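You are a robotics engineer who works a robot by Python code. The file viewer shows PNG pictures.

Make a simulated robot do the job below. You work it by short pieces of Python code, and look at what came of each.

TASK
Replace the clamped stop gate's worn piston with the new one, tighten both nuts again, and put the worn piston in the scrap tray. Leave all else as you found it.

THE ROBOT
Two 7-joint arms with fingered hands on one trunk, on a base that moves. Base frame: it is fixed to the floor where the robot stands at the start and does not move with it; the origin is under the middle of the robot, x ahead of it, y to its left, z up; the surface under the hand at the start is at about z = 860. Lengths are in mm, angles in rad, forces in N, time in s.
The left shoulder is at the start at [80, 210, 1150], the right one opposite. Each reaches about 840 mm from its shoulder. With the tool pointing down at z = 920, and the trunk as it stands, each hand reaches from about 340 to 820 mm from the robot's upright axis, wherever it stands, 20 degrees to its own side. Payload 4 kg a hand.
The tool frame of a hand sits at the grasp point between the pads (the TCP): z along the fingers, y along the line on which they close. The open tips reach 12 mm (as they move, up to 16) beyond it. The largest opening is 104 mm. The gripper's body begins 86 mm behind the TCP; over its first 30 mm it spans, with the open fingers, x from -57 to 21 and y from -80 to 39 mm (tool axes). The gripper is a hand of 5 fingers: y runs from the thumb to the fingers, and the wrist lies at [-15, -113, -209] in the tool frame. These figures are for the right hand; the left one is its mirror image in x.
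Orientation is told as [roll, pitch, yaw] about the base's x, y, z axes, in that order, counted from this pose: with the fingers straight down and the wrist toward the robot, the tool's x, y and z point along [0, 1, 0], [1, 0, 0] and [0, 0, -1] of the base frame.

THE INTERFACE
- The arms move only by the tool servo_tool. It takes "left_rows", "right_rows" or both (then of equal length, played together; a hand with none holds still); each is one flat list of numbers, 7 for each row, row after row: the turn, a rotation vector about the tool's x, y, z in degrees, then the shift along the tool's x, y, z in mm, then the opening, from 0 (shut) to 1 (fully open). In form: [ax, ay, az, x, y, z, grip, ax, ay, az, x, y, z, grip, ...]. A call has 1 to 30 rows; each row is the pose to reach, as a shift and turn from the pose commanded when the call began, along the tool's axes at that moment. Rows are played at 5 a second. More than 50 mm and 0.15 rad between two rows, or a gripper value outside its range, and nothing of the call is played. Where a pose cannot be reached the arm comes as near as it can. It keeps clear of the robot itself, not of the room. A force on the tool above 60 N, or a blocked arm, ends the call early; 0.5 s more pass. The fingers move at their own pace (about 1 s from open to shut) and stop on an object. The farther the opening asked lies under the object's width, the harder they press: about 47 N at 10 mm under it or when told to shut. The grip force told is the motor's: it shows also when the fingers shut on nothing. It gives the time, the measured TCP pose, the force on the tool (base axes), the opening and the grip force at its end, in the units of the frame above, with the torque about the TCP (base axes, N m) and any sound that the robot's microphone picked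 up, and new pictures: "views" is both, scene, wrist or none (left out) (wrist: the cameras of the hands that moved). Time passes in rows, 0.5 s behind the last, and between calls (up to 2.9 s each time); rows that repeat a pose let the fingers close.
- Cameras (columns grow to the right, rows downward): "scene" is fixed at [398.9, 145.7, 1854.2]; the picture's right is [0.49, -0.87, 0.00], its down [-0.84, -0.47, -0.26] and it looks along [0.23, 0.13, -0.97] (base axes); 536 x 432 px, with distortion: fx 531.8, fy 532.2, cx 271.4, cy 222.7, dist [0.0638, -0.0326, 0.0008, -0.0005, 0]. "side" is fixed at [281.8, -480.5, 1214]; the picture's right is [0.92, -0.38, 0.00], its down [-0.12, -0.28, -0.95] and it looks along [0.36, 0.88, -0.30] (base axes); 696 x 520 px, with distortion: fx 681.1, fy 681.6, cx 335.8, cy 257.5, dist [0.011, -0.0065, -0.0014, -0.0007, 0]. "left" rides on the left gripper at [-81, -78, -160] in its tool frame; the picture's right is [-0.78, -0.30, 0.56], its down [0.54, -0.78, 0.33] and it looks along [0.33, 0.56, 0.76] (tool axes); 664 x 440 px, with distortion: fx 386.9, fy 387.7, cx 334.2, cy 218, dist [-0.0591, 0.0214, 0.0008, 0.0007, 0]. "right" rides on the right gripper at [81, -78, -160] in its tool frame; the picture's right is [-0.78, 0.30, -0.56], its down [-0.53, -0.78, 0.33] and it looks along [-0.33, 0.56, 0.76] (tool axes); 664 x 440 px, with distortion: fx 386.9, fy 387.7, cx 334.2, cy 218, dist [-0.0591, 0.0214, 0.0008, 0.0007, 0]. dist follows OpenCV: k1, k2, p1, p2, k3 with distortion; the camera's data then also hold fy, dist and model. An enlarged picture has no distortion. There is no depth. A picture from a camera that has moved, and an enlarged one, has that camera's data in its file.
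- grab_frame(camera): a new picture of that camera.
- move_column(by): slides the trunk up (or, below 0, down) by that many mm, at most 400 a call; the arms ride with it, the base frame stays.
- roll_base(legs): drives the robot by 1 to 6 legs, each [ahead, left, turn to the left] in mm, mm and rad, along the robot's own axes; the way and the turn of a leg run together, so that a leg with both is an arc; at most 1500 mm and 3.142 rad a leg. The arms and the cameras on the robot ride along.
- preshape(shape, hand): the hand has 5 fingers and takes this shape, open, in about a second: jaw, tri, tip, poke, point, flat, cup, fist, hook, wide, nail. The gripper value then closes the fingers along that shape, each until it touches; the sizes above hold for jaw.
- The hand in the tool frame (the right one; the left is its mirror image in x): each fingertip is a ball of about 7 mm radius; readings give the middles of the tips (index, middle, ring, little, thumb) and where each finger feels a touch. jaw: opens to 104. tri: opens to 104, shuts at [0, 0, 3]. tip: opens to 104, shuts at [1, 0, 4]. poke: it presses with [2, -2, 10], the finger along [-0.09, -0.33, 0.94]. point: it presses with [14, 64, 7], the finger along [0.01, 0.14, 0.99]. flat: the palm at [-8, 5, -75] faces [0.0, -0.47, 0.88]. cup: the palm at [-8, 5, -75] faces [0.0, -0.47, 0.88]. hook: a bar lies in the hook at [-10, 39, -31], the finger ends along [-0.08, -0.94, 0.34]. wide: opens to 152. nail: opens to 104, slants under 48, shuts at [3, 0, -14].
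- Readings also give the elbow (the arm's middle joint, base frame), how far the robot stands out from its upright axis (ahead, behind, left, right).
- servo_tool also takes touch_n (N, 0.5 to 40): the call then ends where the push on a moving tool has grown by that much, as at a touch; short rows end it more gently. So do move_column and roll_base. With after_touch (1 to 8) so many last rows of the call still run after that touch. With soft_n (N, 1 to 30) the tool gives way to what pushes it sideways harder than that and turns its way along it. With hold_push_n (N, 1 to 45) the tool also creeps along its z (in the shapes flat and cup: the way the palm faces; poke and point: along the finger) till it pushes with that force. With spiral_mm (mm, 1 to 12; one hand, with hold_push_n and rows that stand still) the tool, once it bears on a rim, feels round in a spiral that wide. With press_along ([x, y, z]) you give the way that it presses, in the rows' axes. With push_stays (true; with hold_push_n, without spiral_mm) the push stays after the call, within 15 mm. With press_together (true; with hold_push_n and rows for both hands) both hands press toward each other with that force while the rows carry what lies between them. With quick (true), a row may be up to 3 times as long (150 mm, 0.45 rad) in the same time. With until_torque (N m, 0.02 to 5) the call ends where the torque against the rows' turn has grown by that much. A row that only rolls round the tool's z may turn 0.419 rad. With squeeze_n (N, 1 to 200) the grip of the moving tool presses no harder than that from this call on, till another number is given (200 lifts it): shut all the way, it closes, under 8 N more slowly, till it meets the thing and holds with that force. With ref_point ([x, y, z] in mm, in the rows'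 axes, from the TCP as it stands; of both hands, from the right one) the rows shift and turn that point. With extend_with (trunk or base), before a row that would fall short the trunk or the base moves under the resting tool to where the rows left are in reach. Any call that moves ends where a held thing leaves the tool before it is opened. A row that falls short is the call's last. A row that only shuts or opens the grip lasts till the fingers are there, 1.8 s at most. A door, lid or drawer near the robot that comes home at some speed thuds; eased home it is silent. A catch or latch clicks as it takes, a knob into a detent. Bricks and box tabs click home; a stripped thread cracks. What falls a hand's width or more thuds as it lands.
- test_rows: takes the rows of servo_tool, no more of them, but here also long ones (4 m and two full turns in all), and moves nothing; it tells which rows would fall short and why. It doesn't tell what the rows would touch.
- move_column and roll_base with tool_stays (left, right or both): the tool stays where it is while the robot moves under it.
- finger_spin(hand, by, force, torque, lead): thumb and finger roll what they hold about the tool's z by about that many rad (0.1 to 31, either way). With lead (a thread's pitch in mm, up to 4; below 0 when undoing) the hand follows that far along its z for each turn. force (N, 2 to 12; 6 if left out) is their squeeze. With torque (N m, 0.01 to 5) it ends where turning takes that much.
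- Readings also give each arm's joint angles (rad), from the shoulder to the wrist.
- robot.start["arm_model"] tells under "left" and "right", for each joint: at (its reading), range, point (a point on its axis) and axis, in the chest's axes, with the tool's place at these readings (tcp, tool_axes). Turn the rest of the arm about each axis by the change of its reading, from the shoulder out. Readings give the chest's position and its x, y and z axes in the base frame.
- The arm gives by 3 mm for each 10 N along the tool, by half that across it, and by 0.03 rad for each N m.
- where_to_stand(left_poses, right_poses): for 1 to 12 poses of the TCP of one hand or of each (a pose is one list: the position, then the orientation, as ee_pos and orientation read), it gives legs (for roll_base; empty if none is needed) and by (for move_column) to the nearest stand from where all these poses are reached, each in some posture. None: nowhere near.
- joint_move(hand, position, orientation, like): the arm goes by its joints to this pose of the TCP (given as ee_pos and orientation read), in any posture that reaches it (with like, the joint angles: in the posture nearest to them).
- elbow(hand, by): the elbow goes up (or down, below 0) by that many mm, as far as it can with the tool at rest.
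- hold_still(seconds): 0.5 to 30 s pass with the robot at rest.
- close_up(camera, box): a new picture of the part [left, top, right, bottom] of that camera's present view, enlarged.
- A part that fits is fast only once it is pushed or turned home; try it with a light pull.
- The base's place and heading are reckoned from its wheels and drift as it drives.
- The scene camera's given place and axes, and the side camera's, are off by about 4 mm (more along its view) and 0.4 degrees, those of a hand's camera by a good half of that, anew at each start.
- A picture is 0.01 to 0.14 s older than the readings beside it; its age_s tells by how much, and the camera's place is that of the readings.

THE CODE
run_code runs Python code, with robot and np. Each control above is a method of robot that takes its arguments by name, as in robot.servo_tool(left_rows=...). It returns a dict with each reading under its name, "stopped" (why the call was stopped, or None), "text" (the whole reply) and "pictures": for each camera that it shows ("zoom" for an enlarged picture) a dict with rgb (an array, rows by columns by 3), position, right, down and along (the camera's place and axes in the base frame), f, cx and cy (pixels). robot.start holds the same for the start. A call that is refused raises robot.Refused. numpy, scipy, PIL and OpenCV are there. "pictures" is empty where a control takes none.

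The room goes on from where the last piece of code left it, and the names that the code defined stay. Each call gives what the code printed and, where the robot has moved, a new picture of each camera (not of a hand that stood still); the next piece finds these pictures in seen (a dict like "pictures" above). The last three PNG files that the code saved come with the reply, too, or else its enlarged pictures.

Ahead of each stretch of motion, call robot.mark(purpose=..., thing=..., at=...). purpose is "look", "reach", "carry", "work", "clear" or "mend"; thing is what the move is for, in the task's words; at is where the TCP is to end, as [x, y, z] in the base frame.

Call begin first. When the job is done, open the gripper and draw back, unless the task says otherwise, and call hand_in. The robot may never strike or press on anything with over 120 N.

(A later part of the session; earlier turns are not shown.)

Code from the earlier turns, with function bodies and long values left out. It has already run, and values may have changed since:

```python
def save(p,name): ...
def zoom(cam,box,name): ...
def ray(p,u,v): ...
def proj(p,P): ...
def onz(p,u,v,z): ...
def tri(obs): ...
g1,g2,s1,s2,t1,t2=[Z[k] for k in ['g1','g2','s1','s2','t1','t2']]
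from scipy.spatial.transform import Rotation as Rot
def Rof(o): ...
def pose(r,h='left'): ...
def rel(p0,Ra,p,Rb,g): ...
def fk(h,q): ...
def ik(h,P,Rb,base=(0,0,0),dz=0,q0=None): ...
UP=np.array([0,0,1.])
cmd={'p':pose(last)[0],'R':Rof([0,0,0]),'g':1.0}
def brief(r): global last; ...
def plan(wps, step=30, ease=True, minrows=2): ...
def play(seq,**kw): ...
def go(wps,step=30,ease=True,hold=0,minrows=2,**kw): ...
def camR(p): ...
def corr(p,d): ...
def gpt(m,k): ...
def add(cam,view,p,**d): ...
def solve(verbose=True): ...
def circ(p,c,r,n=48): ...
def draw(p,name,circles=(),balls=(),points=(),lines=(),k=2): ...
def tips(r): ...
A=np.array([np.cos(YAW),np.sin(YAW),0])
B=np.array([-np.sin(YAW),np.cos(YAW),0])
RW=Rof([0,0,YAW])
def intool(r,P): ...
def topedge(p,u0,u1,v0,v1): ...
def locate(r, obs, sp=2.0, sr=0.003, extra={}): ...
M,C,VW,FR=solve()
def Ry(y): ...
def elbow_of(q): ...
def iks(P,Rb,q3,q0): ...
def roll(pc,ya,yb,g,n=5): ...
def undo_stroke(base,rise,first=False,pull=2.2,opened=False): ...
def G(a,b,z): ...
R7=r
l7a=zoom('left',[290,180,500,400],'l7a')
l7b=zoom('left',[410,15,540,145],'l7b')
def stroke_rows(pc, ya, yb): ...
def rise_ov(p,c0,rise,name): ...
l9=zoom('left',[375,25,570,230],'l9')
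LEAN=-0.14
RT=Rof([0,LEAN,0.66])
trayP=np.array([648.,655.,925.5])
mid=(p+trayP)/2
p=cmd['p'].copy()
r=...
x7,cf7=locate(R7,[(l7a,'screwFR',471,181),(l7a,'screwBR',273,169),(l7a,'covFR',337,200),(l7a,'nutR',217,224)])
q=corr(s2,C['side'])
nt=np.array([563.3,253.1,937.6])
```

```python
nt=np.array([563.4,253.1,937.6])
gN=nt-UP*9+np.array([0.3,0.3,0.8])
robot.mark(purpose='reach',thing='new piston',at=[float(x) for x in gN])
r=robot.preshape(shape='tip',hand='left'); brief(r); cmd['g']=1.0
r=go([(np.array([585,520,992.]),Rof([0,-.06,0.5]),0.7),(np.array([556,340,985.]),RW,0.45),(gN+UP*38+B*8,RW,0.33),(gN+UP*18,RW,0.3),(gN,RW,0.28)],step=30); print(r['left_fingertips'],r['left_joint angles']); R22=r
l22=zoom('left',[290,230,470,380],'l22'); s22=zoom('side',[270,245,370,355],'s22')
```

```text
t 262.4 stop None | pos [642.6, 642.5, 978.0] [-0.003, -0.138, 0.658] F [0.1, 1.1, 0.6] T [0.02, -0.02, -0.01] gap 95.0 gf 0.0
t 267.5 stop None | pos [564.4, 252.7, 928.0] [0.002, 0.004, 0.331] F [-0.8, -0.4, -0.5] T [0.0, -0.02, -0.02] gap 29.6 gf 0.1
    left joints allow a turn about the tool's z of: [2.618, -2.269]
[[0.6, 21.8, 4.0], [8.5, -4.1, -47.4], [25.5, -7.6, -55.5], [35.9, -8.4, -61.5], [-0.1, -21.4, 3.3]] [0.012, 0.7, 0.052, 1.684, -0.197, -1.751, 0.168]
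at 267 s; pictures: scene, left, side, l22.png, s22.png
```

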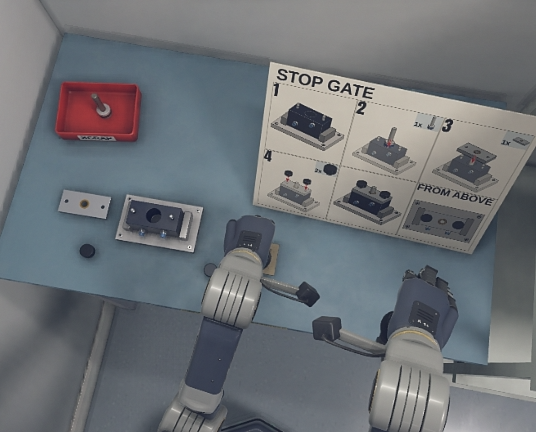

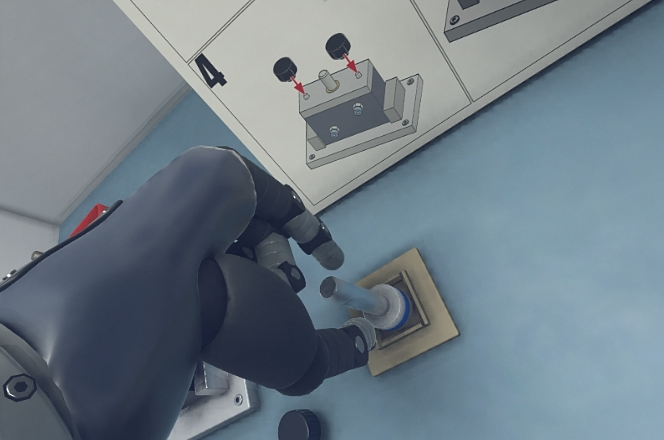

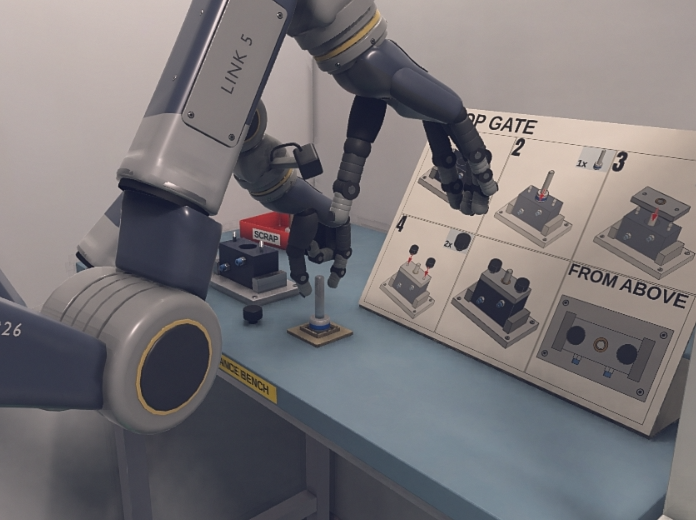

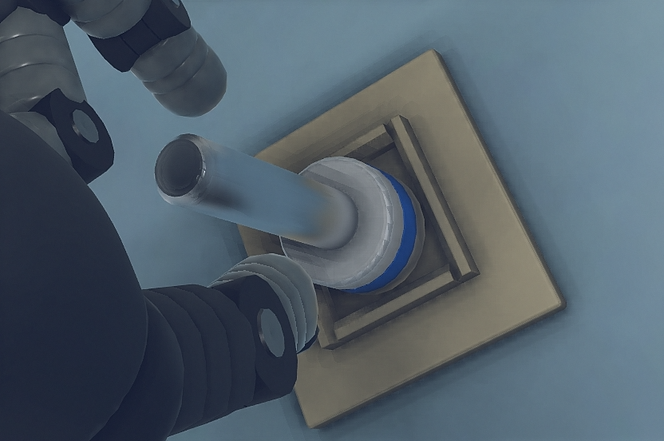

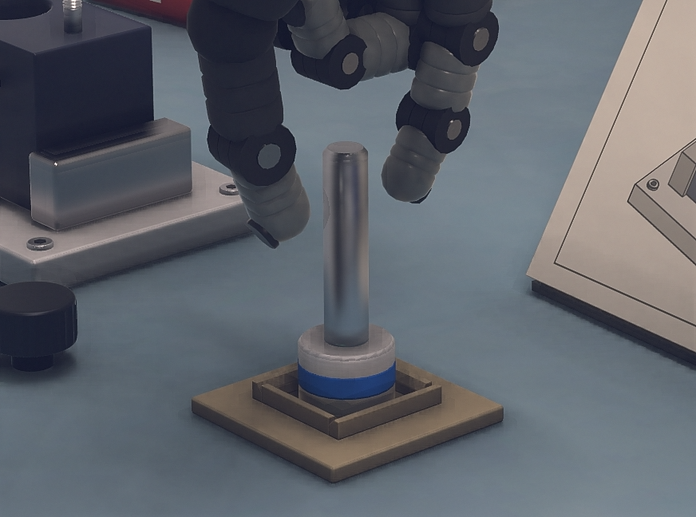

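```python
ex={'nt':nt,'padBR':FR['padBR'],'padFR':FR['padFR'],'padFL':FR['padFL']}
x,cf=locate(R22,[(l22,'nt',178,167),(l22,'nt',178,167),(l22,'padBR',434,49),(l22,'padFR',564,304),(l22,'padFL',307,428)],extra=ex)
true=pose(R22)[0]+x[:3]
print('index by two views',tri([(cf(l22),192,83),(corr(s22,C['side']),408,176)]),'by reading',(true+pose(R22)[1]@np.array([0.2,21.6,3.7])).round(1))
print('rod in tool',(pose(R22)[1].T@(nt-true)).round(1))
```

```text
res [-0.1  0.1 -0.1  0.1 -0.3 -1.  -0.8 -0.   1.4  0.9] shift [-2.27 -2.07  0.34] rot [-0.0019 -0.0014  0.0027] tcp [562.1 250.6 928.3]
index by two views (array([582.5, 257.8, 925.4]), [0.4, 0.4]) by reading [582.5 257.8 924.5]
rod in tool [ 1.9  2.  -9.3]
at 267 s; pictures: none, as the robot has not moved
```

```python
p=cmd['p']+2.1*B+2.3*A
r=play([(p,RW,0.22),(p,RW,0.17),(p,RW,0.0),(p,RW,0.0),(p,RW,0.0)],squeeze_n=7); print(r['left_fingertips']); R23=r
l23=zoom('left',[290,230,470,380],'l23'); s23=zoom('side',[270,245,370,355],'s23')
```

```text
t 269.9 stop None | pos [565.0, 254.8, 927.4] [0.002, 0.002, 0.331] F [0.0, -0.2, -0.3] T [0.02, 0.0, 0.0] gap 5.8 gf 7.3
    left_mean force: [0.01, -0.04, 0.14]
    left_touch: [[-2.0, 3.8, 4.6], -, -, -, [-0.4, -7.2, 2.7]]
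    right_mean force: [-0.11, 0.0, 0.02]
    left joints allow a turn about the tool's z of: [2.618, -2.269]
[[-0.7, 9.4, 4.2], [9.3, -3.2, -55.0], [25.0, -6.9, -62.1], [35.8, -7.5, -68.2], [-0.3, -13.1, 3.2]]
at 270 s; pictures: scene, left, side, l23.png, s23.png
```

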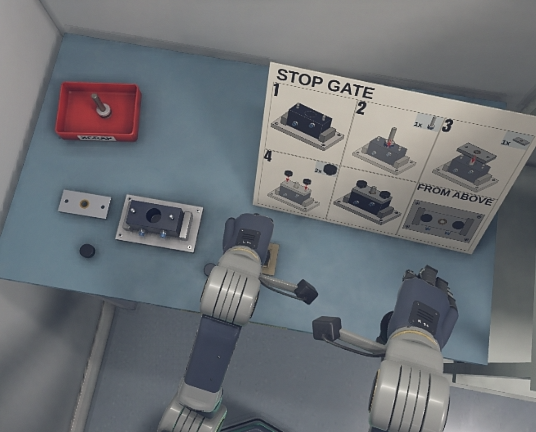

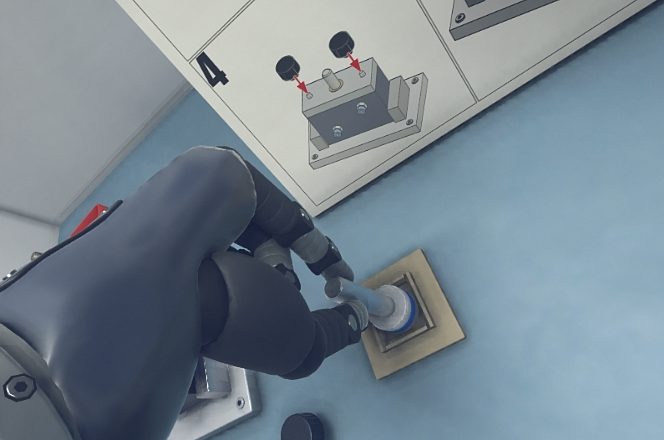

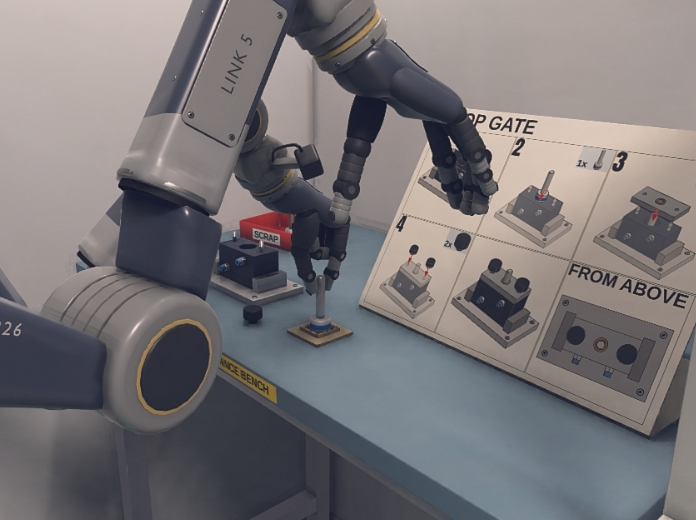

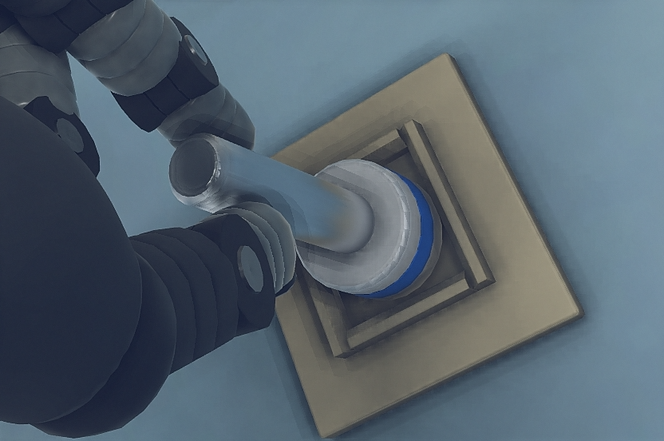

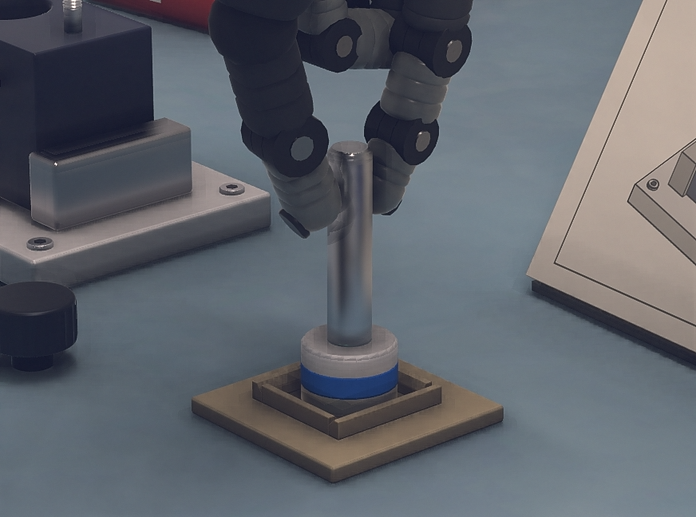

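```python
over=G(0,0,994.5)+A*1.3+B*0.6+np.array([0.3,0.6,0])
robot.mark(purpose='carry',thing='new piston',at=[float(x) for x in G(0,0,948.5)])
p=cmd['p'].copy()
seq=[(p+UP*3,RW,0),(p+UP*10,RW,0)]
sv=dict(cmd); cmd['p']=p+UP*10
seq+=plan([(p+UP*40+B*8,RW,0),(G(-12,-115,1012),RW,0),(G(0,-25,1022),RW,0),(over+UP*17,RW,0),(over,RW,0)],step=17); cmd.update(sv)
r=play(seq); print(r['left_fingertips']); R24=r
l24=zoom('left',[300,220,580,400],'l24'); s24=zoom('side',[200,175,300,275],'s24'); l24b=zoom('left',[350,270,460,360],'l24b')
```

```text
t 275.1 stop None | pos [527.3, 452.8, 992.7] [0.002, 0.004, 0.331] F [0.3, 0.7, -1.0] T [-0.01, -0.06, -0.02] gap 6.2 gf 6.8
    left_touch: [[-2.5, 4.4, 3.9], -, -, -, [-1.8, -8.3, 3.2]]
    left joints allow a turn about the tool's z of: [1.745, -2.269]
[[-0.7, 9.4, 4.2], [7.7, -2.1, -58.6], [25.3, -4.7, -64.7], [37.5, -5.7, -69.7], [-0.9, -12.0, 3.3]]
at 275 s; pictures: scene, left, side, l24.png, s24.png, l24b.png
```

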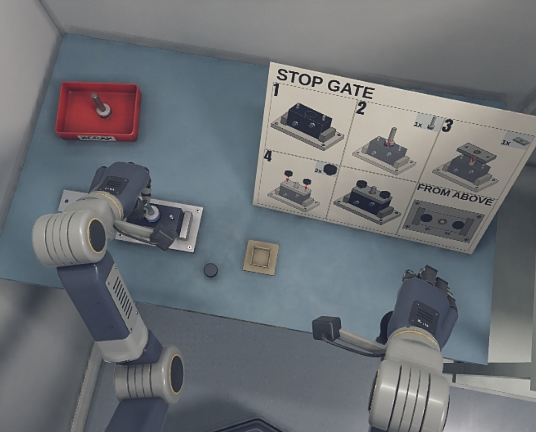

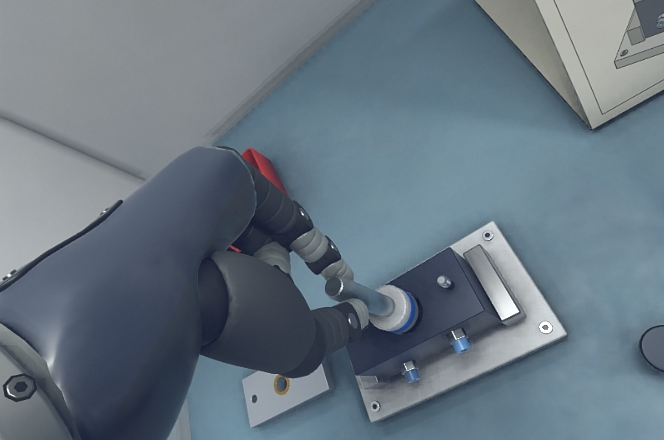

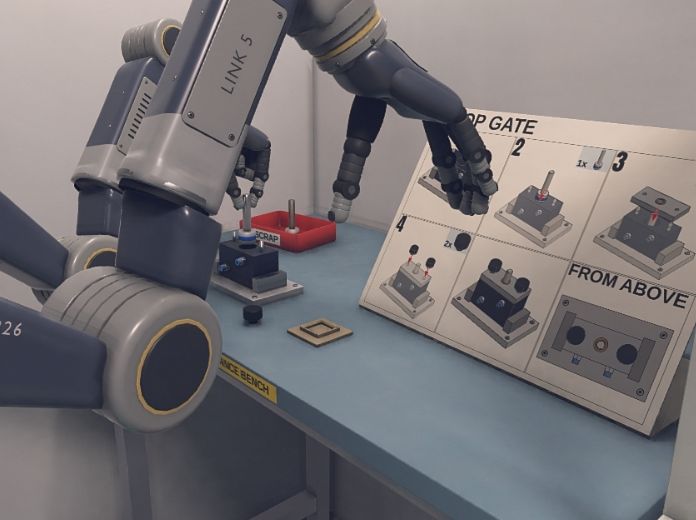

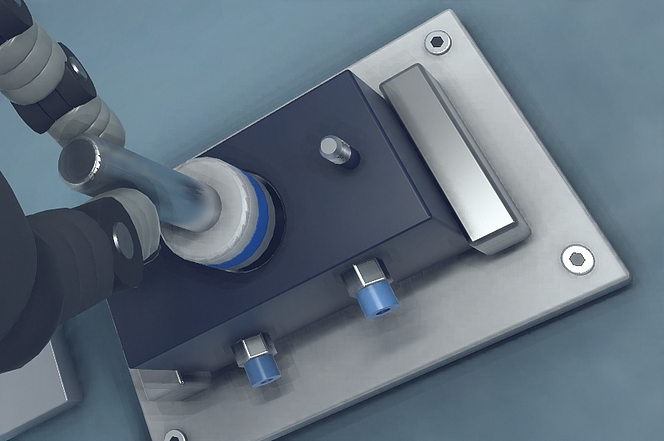

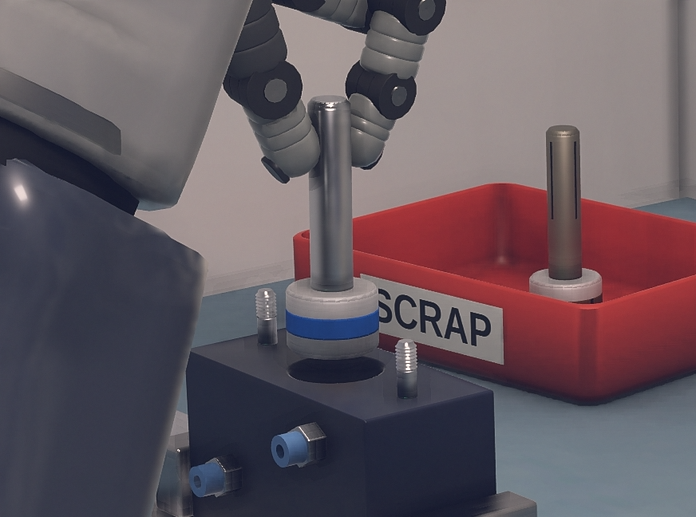

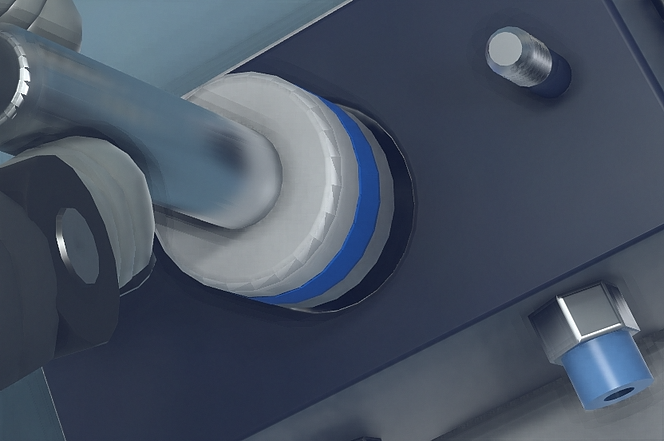

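```python
BODY={'bFR':gpt(M,'covFR')-10*UP,'bBR':gpt(M,'covBR')-10*UP,'bFL':gpt(M,'covFL')-10*UP,'studR':G(0,-35.05,941.5),'studL':G(0,35.05,941.5)}
x,cf=locate(R24,[(l24,'screwFR',577,259),(l24,'screwBR',437,41),(l24,'bFR',430,219),(l24,'bBR',349,69),(l24,'bFL',131,368)],extra=BODY)
qs=corr(s24,C['side']); ql=cf(l24b)
def loc(P): P=np.array(P); return np.array([(P-G(0,0,0))@A,(P-G(0,0,0))@B,P[2]]).round(2)
top,e=tri([(cf(l24),76,161),(qs,327,99)]); print('top',loc(top),e)
st,e=tri([(ql,505,47),(qs,405,341)]); print('studR',loc(st),e)
# fit the head: outline points of its widest part
def cyl_res(c,p,pts,r):
    cc=circ(p,c,r,240); return [np.min(np.linalg.norm(cc-np.array(q),axis=1))*np.sign(np.linalg.norm(np.array(q)-cc.mean(0))-np.linalg.norm(cc[np.argmin(np.linalg.norm(cc-np.array(q),axis=1))]-cc.mean(0))) for q in pts]
bore=G(0,0,925.4)
hd=top-UP*55
draw(ql,'ov',circles=[(bore,13.4),(hd,12.8),(top-UP*71.4,12.8)])
draw(qs,'ov2',circles=[(bore,13.4),(hd,12.8),(top-UP*71.4,12.8)])
```

```text
res [ 0.3  0.2  0.7  1.8  1.  -2.1 -0.5  0.8 -1.4 -0.2] shift [-0.86 -1.41  0.67] rot [ 0.0007  0.0044 -0.0013] tcp [526.4 451.4 993.4]
top [1.2300e+00 3.0000e-02 1.0027e+03] [0.5, 0.5]
studR [ 4.900e-01 -3.479e+01  9.405e+02] [0.4, 0.4]
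at 275 s; pictures: ov.png, ov2.png
```

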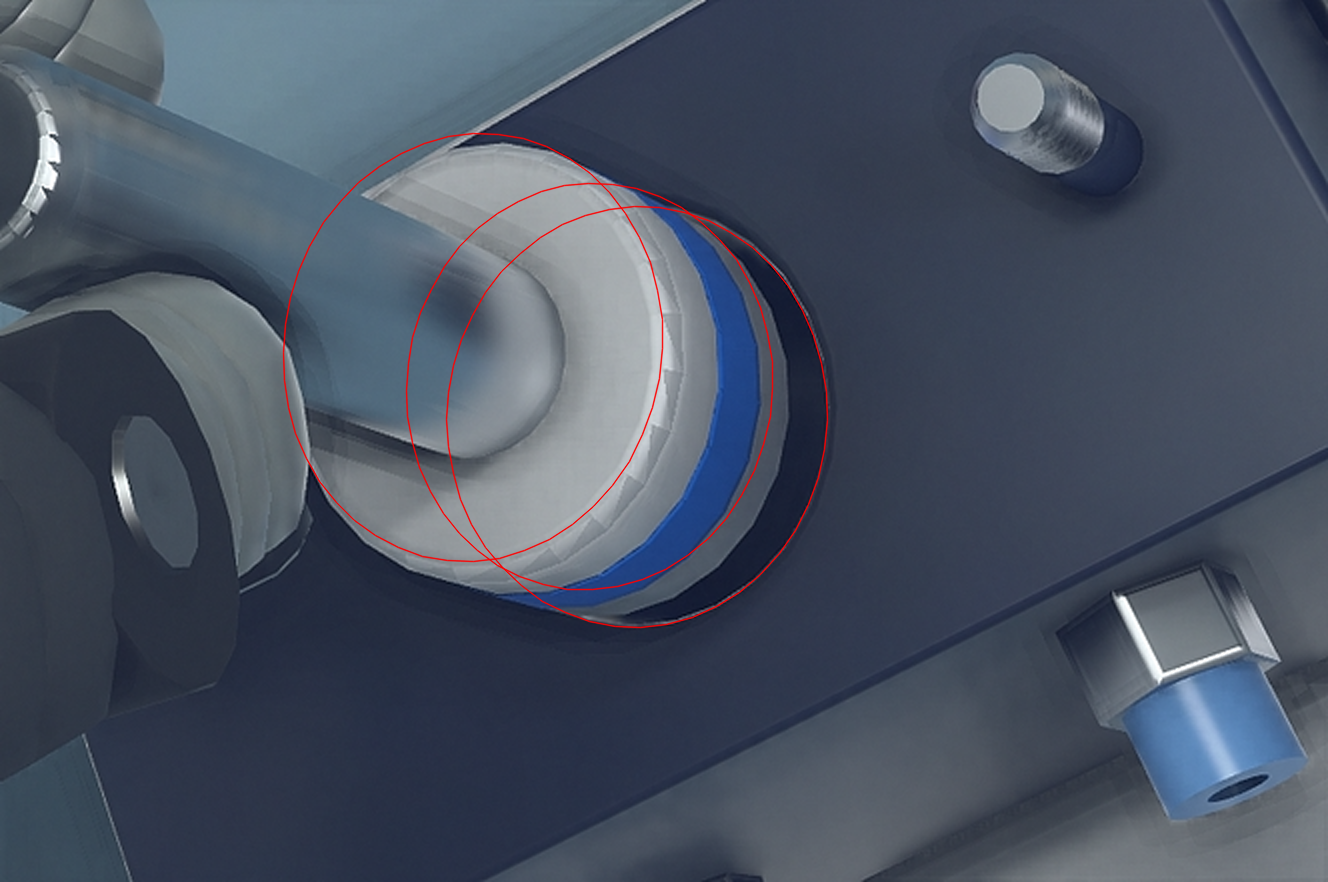

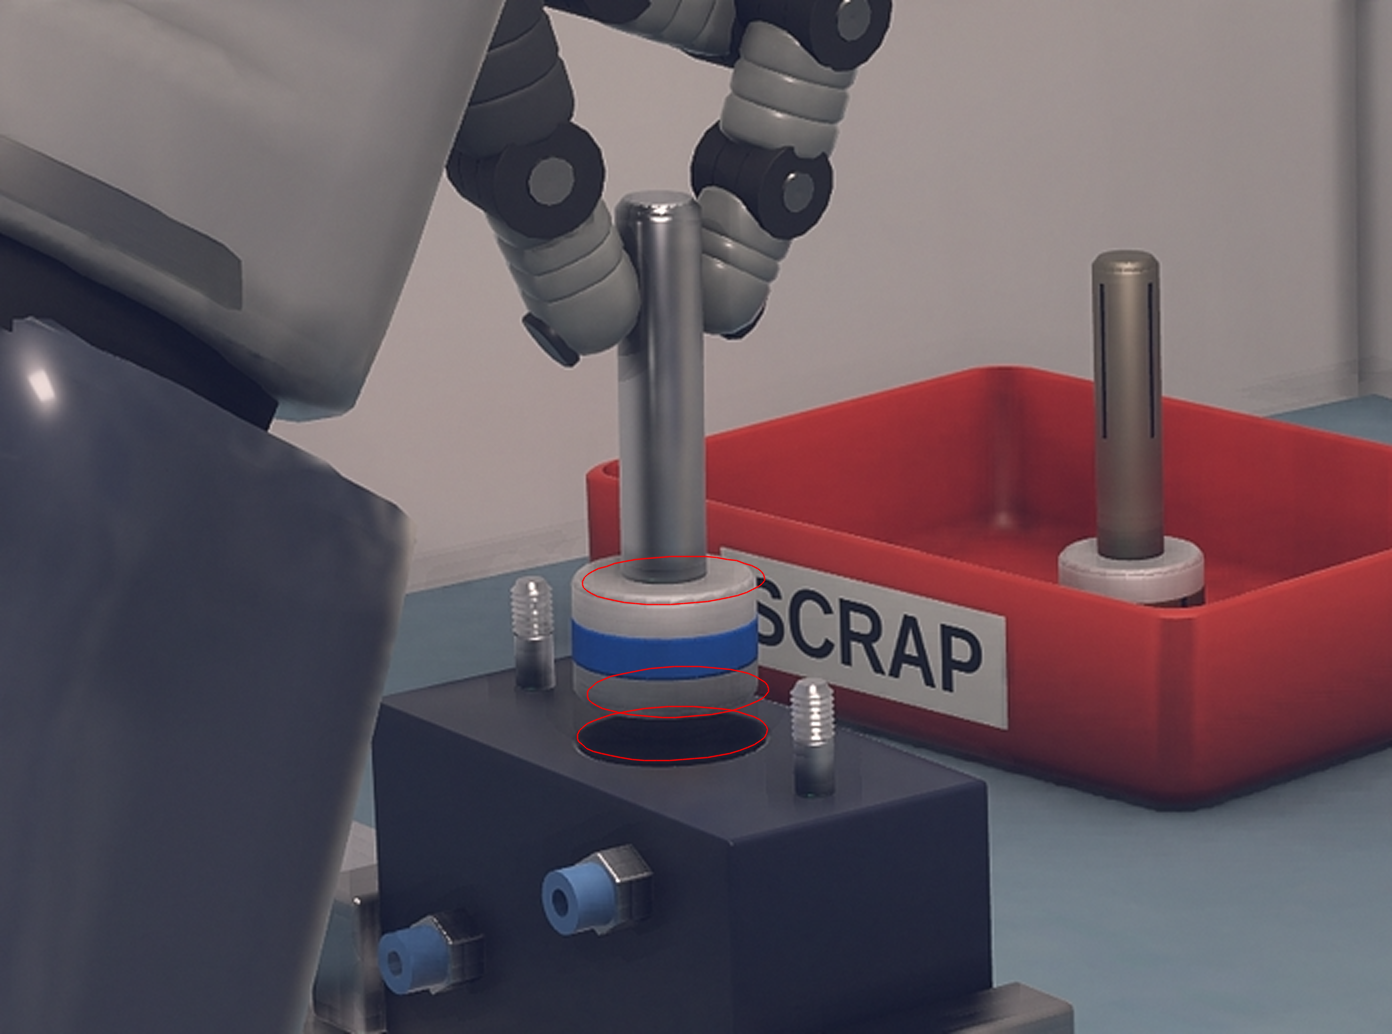

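```python
p=cmd['p']+0.5*A-0.45*B; pins=p.copy()
r=play([(p-UP*d,RW,0) for d in (1,2.5,4,5.5,7,9,12,16,21,26,31,36,39.5,42,43.5,45,46.5,48)],touch_n=4); print(r['left_fingertips']); R25=r
l25=zoom('left',[300,220,580,400],'l25'); s25=zoom('side',[200,175,300,275],'s25')
```

```text
t 277.2 stop stopped in row 8 (left hand): the force on the tool changed by as much as was asked; the commanded pose now lies on the row's line, as far along as the tool got | pos [529.7, 452.6, 985.3] [0.002, 0.004, 0.331] F [-0.2, 0.0, -0.3] T [0.04, -0.01, 0.02] gap 6.3 gf 6.6
    left_touch: [[-1.9, 4.4, 4.5], -, -, -, [-1.9, -7.3, 2.6]]
    left joints allow a turn about the tool's z of: [1.745, -2.269]
    stopped in row 8 (left hand): the force on the tool changed by as much as was asked; the commanded pose now lies on the row's line, as far along as the tool got
[[-0.7, 9.4, 4.2], [7.7, -2.1, -58.6], [25.3, -4.7, -64.7], [37.5, -5.7, -69.7], [-0.9, -12.0, 3.3]]
at 277 s; pictures: scene, left, side, l25.png, s25.png
```

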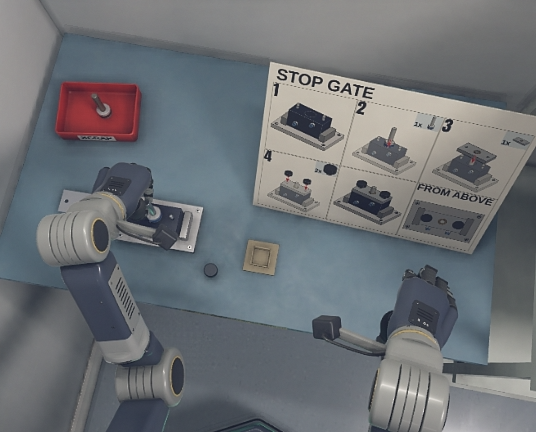

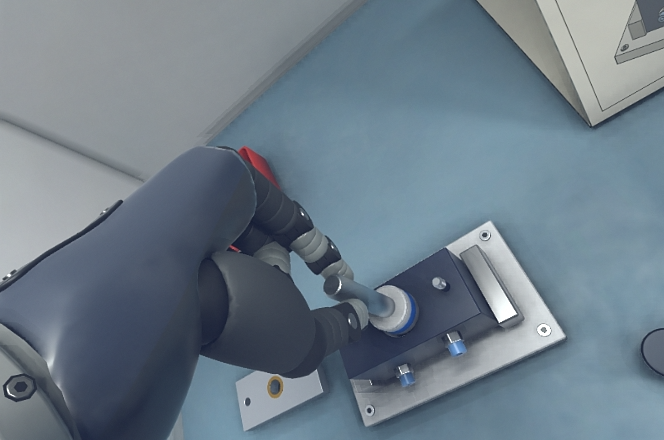

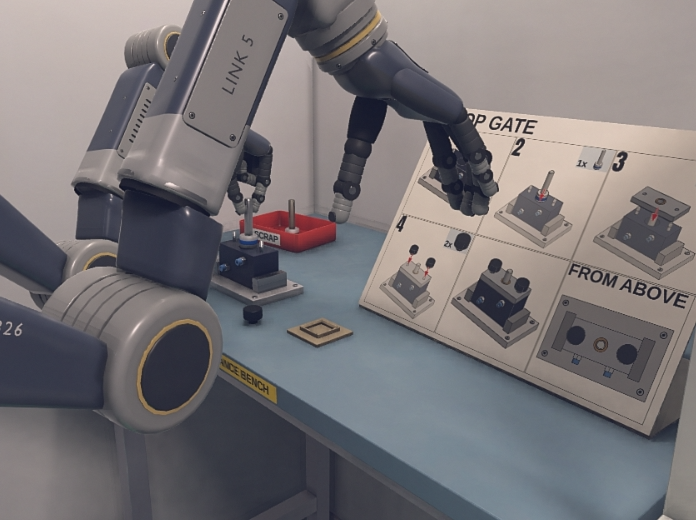

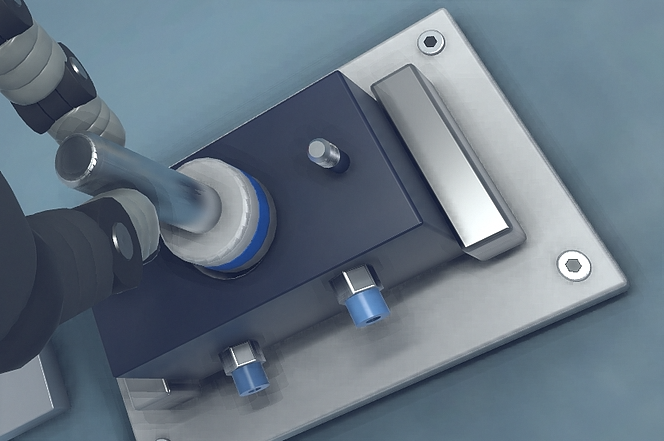

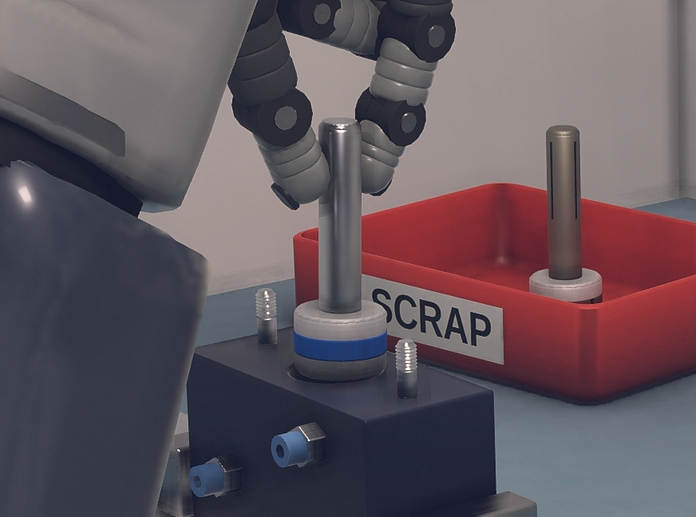

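```python
l25b=zoom('left',[350,270,460,360],'l25b'); s25b=zoom('side',[228,222,270,256],'s25b')
x,cf=locate(R25,[(l25,'screwFR',573,264),(l25,'screwBR',431,42),(l25,'bFR',423,223),(l25,'bBR',338,70),(l25,'bFL',114,377)],extra=BODY)
ql=cf(l25b)
top,e=tri([(cf(l25),73,157),(corr(s25,C['side']),339,121)]); print('top',loc(top),e)
draw(ql,'ov',circles=[(bore,13.5),(bore+UP*17,13),(bore+UP*1,13)])
```

```text
res [ 0.5  0.7 -0.1  0.5 -0.1 -1.2  0.3  0.2 -0.7 -0.2] shift [ 0.28 -1.73  1.66] rot [-0.      0.0026 -0.0013] tcp [530.  450.9 987. ]
top [  3.81  -1.38 996.3 ] [0.4, 0.4]
at 277 s; pictures: l25b.png, s25b.png, ov.png
```

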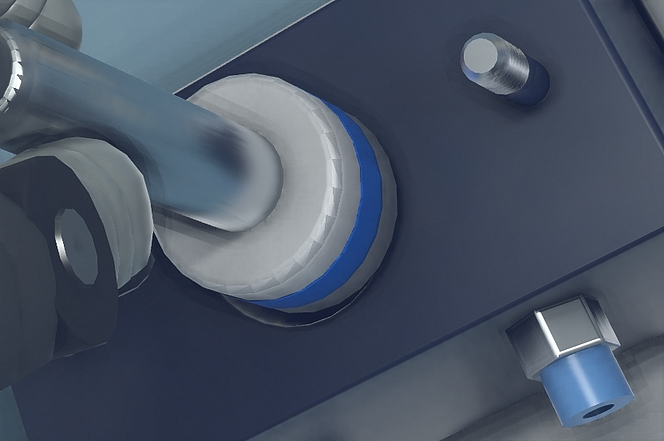

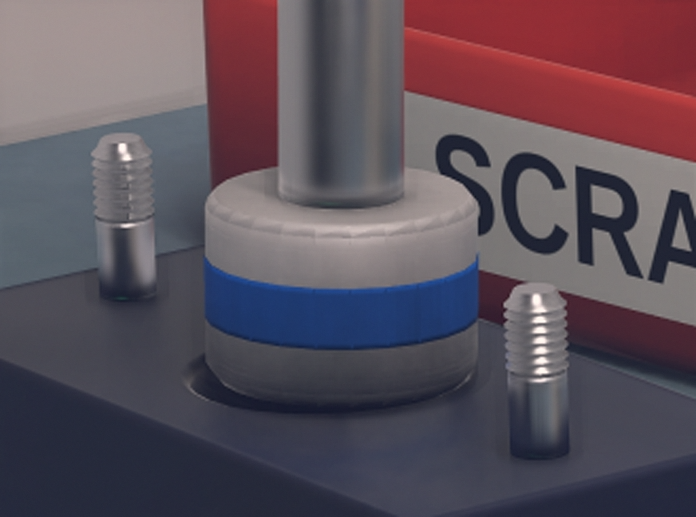

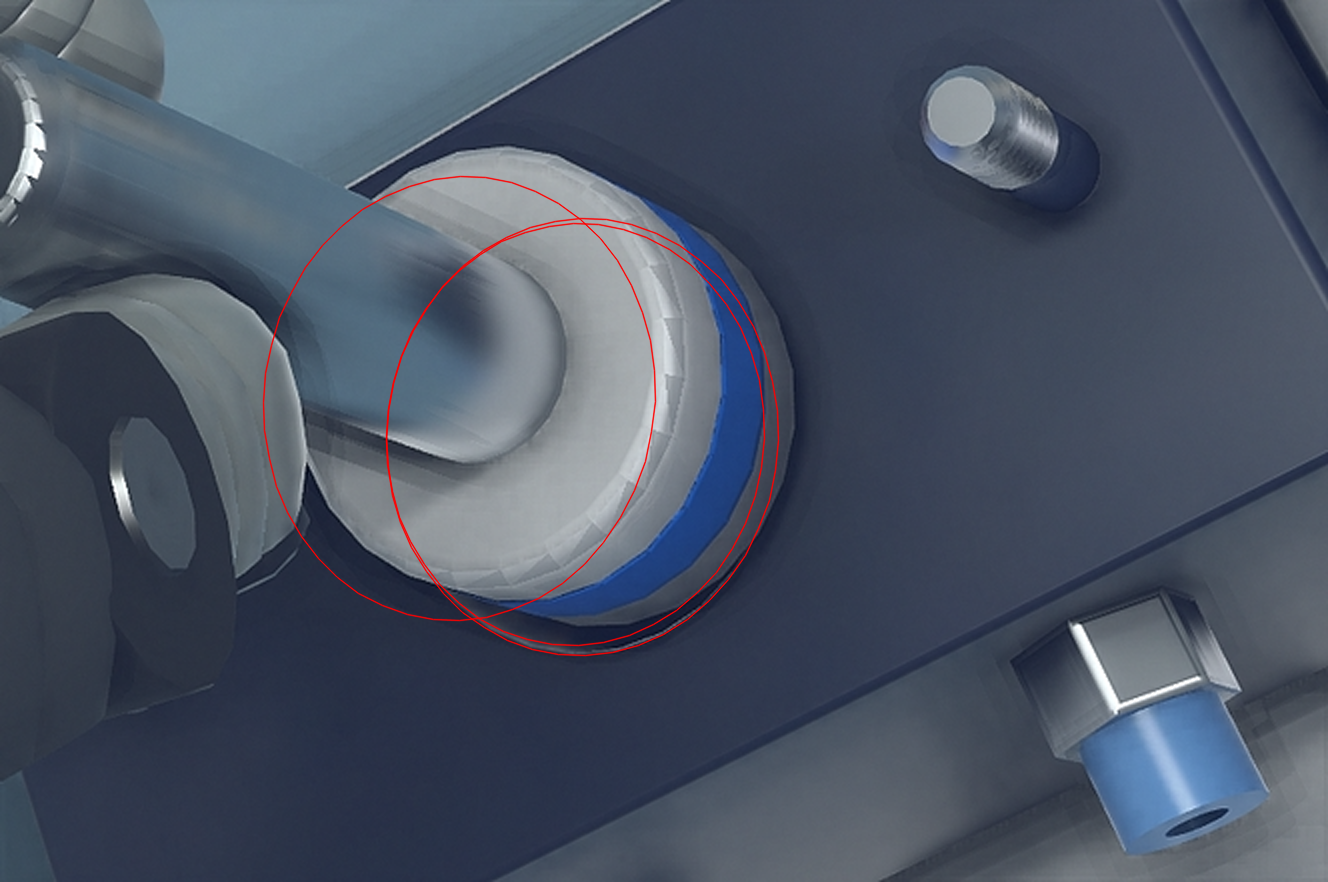

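```python
cmd['p']=np.array([pins[0],pins[1],986.7])
p=cmd['p']-0.8*A+1.7*B; pins=p.copy()
r=play([(p+UP*0.4,RW,0)]+[(p-UP*d,RW,0) for d in (0,1.2,2.5,4,6.5,10,15,20,25,30,34,36.5,38,39.5,41,42.5)],touch_n=3.5); print(r['left_fingertips']); R26=r
l26=zoom('left',[300,220,580,400],'l26'); s26=zoom('side',[200,175,300,275],'s26')
```

```text
t 278.9 stop stopped in row 6 (left hand): the force on the tool changed by as much as was asked; the commanded pose now lies on the row's line, as far along as the tool got | pos [527.6, 454.4, 982.4] [0.002, 0.004, 0.331] F [-0.8, -0.2, 1.3] T [0.02, 0.0, -0.01] gap 6.3 gf 7.0
    left_touch: [[-2.1, 5.1, 4.1], -, -, -, [-1.1, -7.0, 3.6]]
    left joints allow a turn about the tool's z of: [1.745, -2.269]
    stopped in row 6 (left hand): the force on the tool changed by as much as was asked; the commanded pose now lies on the row's line, as far along as the tool got
[[-0.7, 9.4, 4.2], [7.7, -2.1, -58.6], [25.3, -4.7, -64.7], [37.5, -5.7, -69.7], [-0.2, -11.8, 3.1]]
at 279 s; pictures: scene, side, l26.png, s26.png
```

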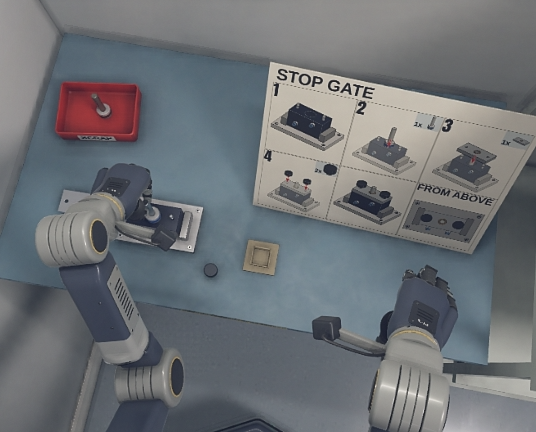

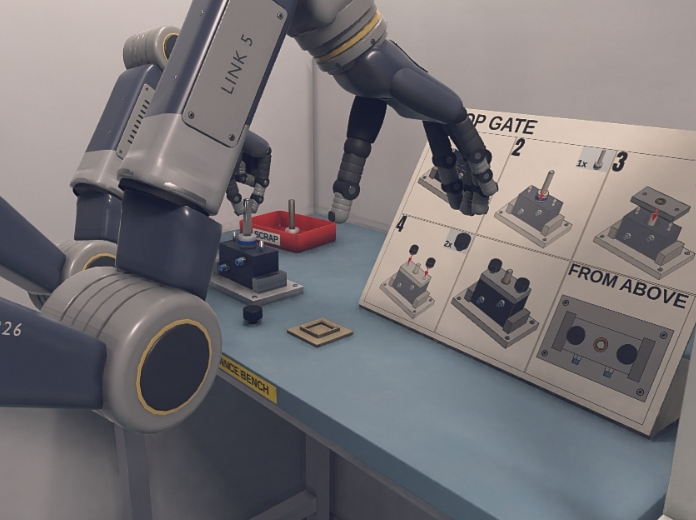

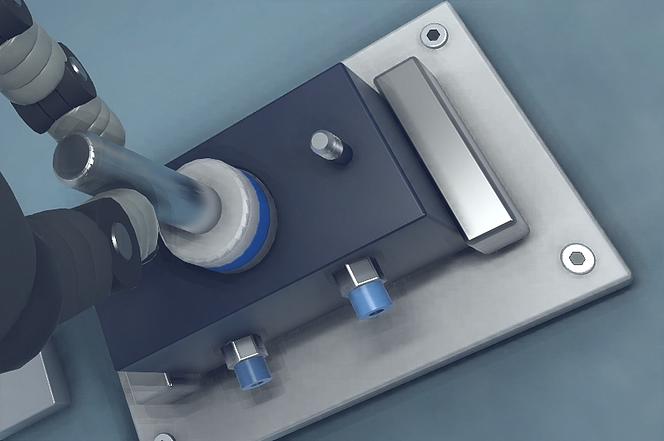

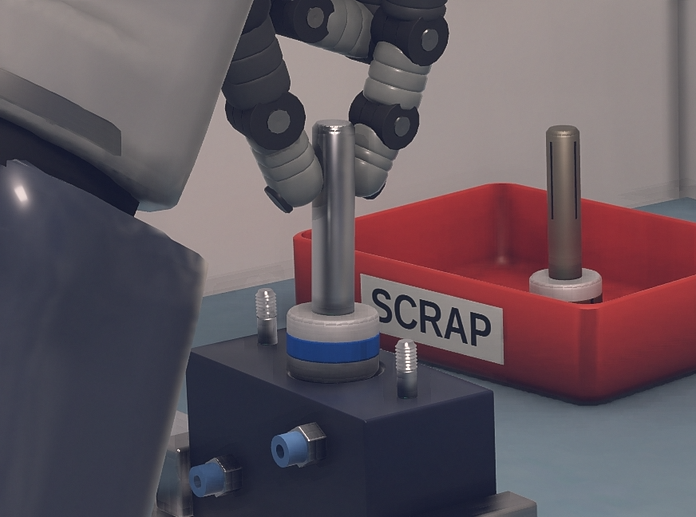

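```python
l26b=zoom('left',[350,270,460,360],'l26b'); s26b=zoom('side',[228,222,270,256],'s26b')
x,cf=locate(R26,[(l26,'screwFR',578,258),(l26,'screwBR',434,35),(l26,'bFR',426,214),(l26,'bBR',342,62),(l26,'bFL',117,371)],extra=BODY)
ql=cf(l26b)
top,e=tri([(cf(l26),71,157),(corr(s26,C['side']),332,123)]); print('top',loc(top),e)
draw(ql,'ov',circles=[(bore,13.5),(bore+UP*16.3,13),(bore+UP*0.5,13)])
for nm,dv in (('A',A),('B',B),('Z',UP)): print(nm,(2*(proj(ql,bore+dv)-proj(ql,bore))).round(1),(proj(corr(s26b,C['side']),bore+dv)-proj(corr(s26b,C['side']),bore)).round(1))
print(proj(corr(s26b,C['side']),bore))
```

```text
res [ 0.2  0.   0.3  0.9  0.9 -0.6 -0.2  0.3 -1.1 -0.5] shift [-0.77 -2.23  0.99] rot [ 0.0007  0.0024 -0.002 ] tcp [526.8 452.2 983.4]
top [2.840e+00 7.400e-01 9.955e+02] [0.4, 0.4]
A [ -6.2 -14.4] [ 8.6 -1.9]
B [-13.2   7.2] [-5.9 -2.3]
Z [-6.9 -2.3] [-0.4 -9.9]
[327.73201357 362.45402906]
at 279 s; pictures: l26b.png, s26b.png, ov.png
```

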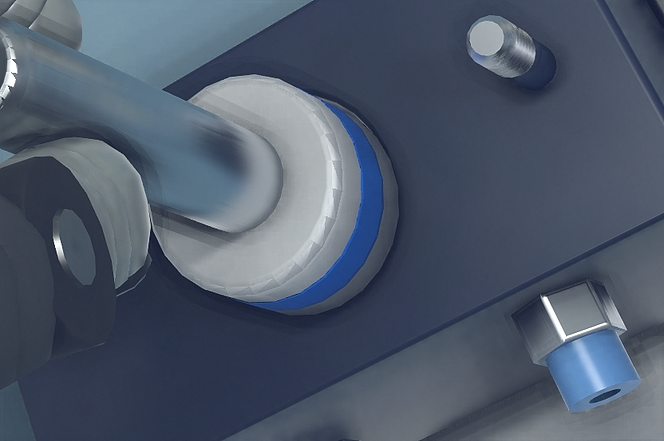

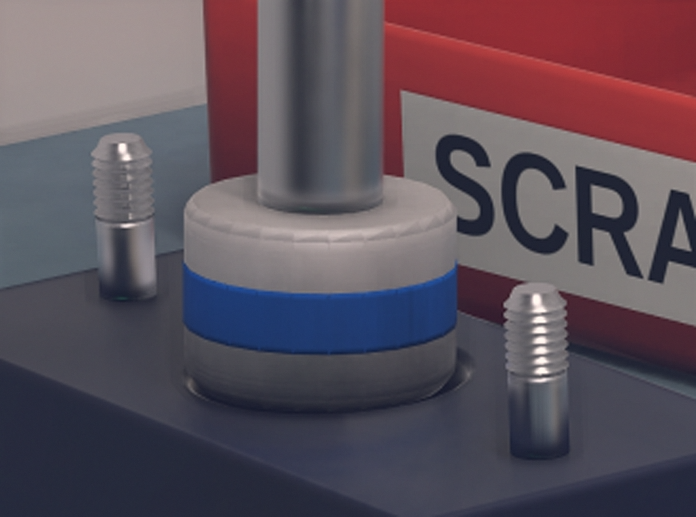

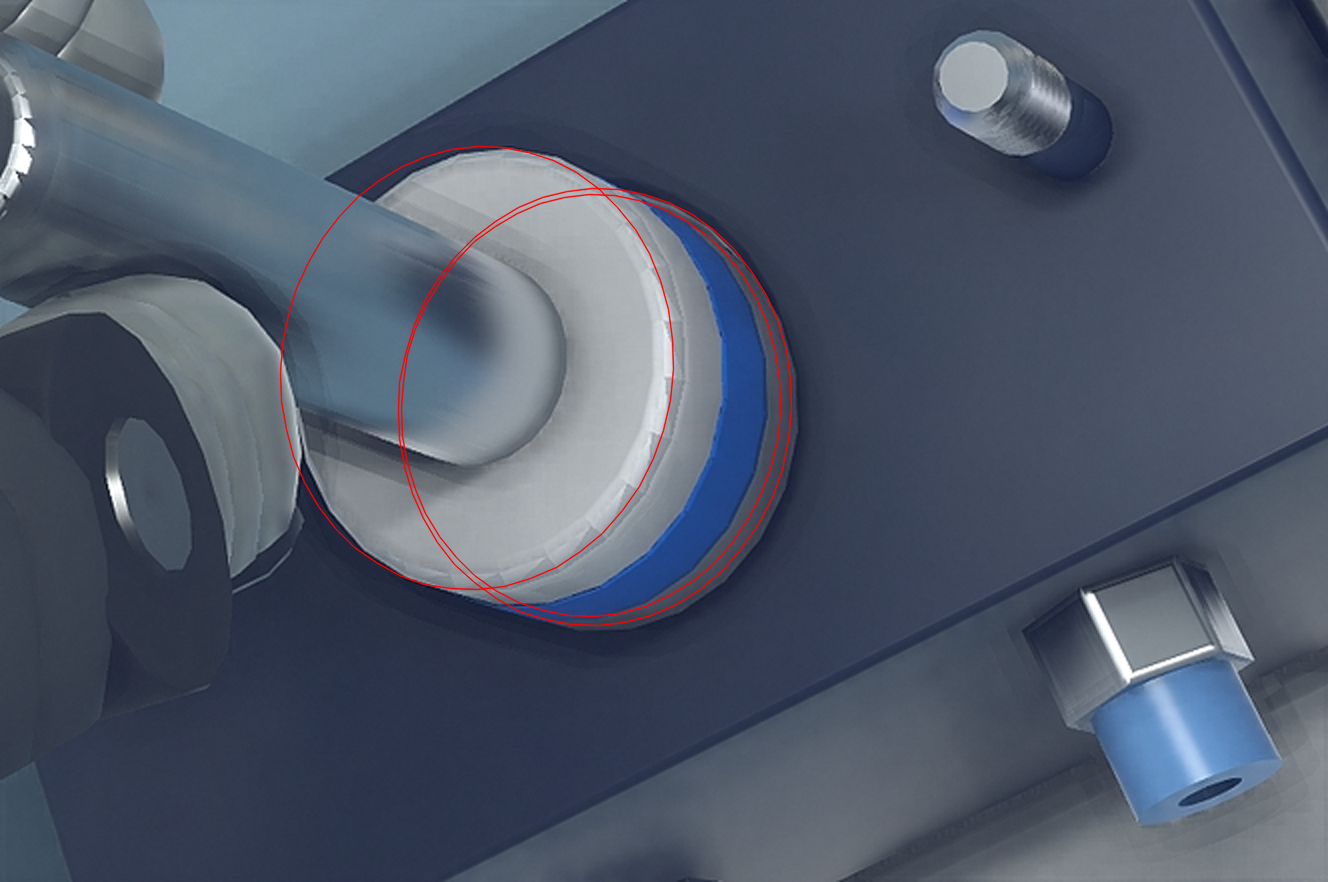

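```python
cmd['p']=np.array([pins[0],pins[1],983.7]); p=cmd['p'].copy()
def tiltR(s): return Rot.from_rotvec(s*(-0.04*B+0.013*A)).as_matrix()@RW
seq=[(p+0.9*A+0.45*B-UP*0.1,RW,0),(p+1.7*A+0.85*B-UP*0.4,RW,0),(p+1.7*A+0.85*B-UP*1.2,RW,0),(p+1.3*A+0.6*B-UP*2.4,tiltR(.1),0),(p+0.3*A+0.3*B-UP*4,tiltR(.45),0),(p-0.7*A-UP*6,tiltR(.8),0)]
pins=p-1.4*A-0.3*B
seq+=[(pins-UP*d,tiltR(1),0) for d in (9,13,17.5,22,26.5,31,34,36,37.5,39,40.5,42)]
r=play(seq,touch_n=4); print(r['left_fingertips']); R27=r
l27=zoom('left',[300,220,580,400],'l27'); s27=zoom('side',[200,175,300,275],'s27')
```

```text
t 280.8 stop stopped in row 7 (left hand): the force on the tool changed by as much as was asked; the commanded pose now lies on the row's line, as far along as the tool got | pos [529.0, 455.1, 982.9] [0.005, -0.018, 0.331] F [0.3, -0.8, -1.0] T [0.0, 0.01, 0.02] gap 6.2 gf 7.3
    left_touch: [[-2.3, 5.6, 3.7], -, -, -, [-1.1, -7.0, 2.7]]
    left joints allow a turn about the tool's z of: [1.92, -2.443]
    stopped in row 7 (left hand): the force on the tool changed by as much as was asked; the commanded pose now lies on the row's line, as far along as the tool got
[[-0.7, 9.4, 4.2], [7.7, -2.1, -58.6], [25.3, -4.7, -64.7], [37.5, -5.7, -69.7], [1.5, -11.6, 2.7]]
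at 281 s; pictures: scene, side, l27.png, s27.png
```

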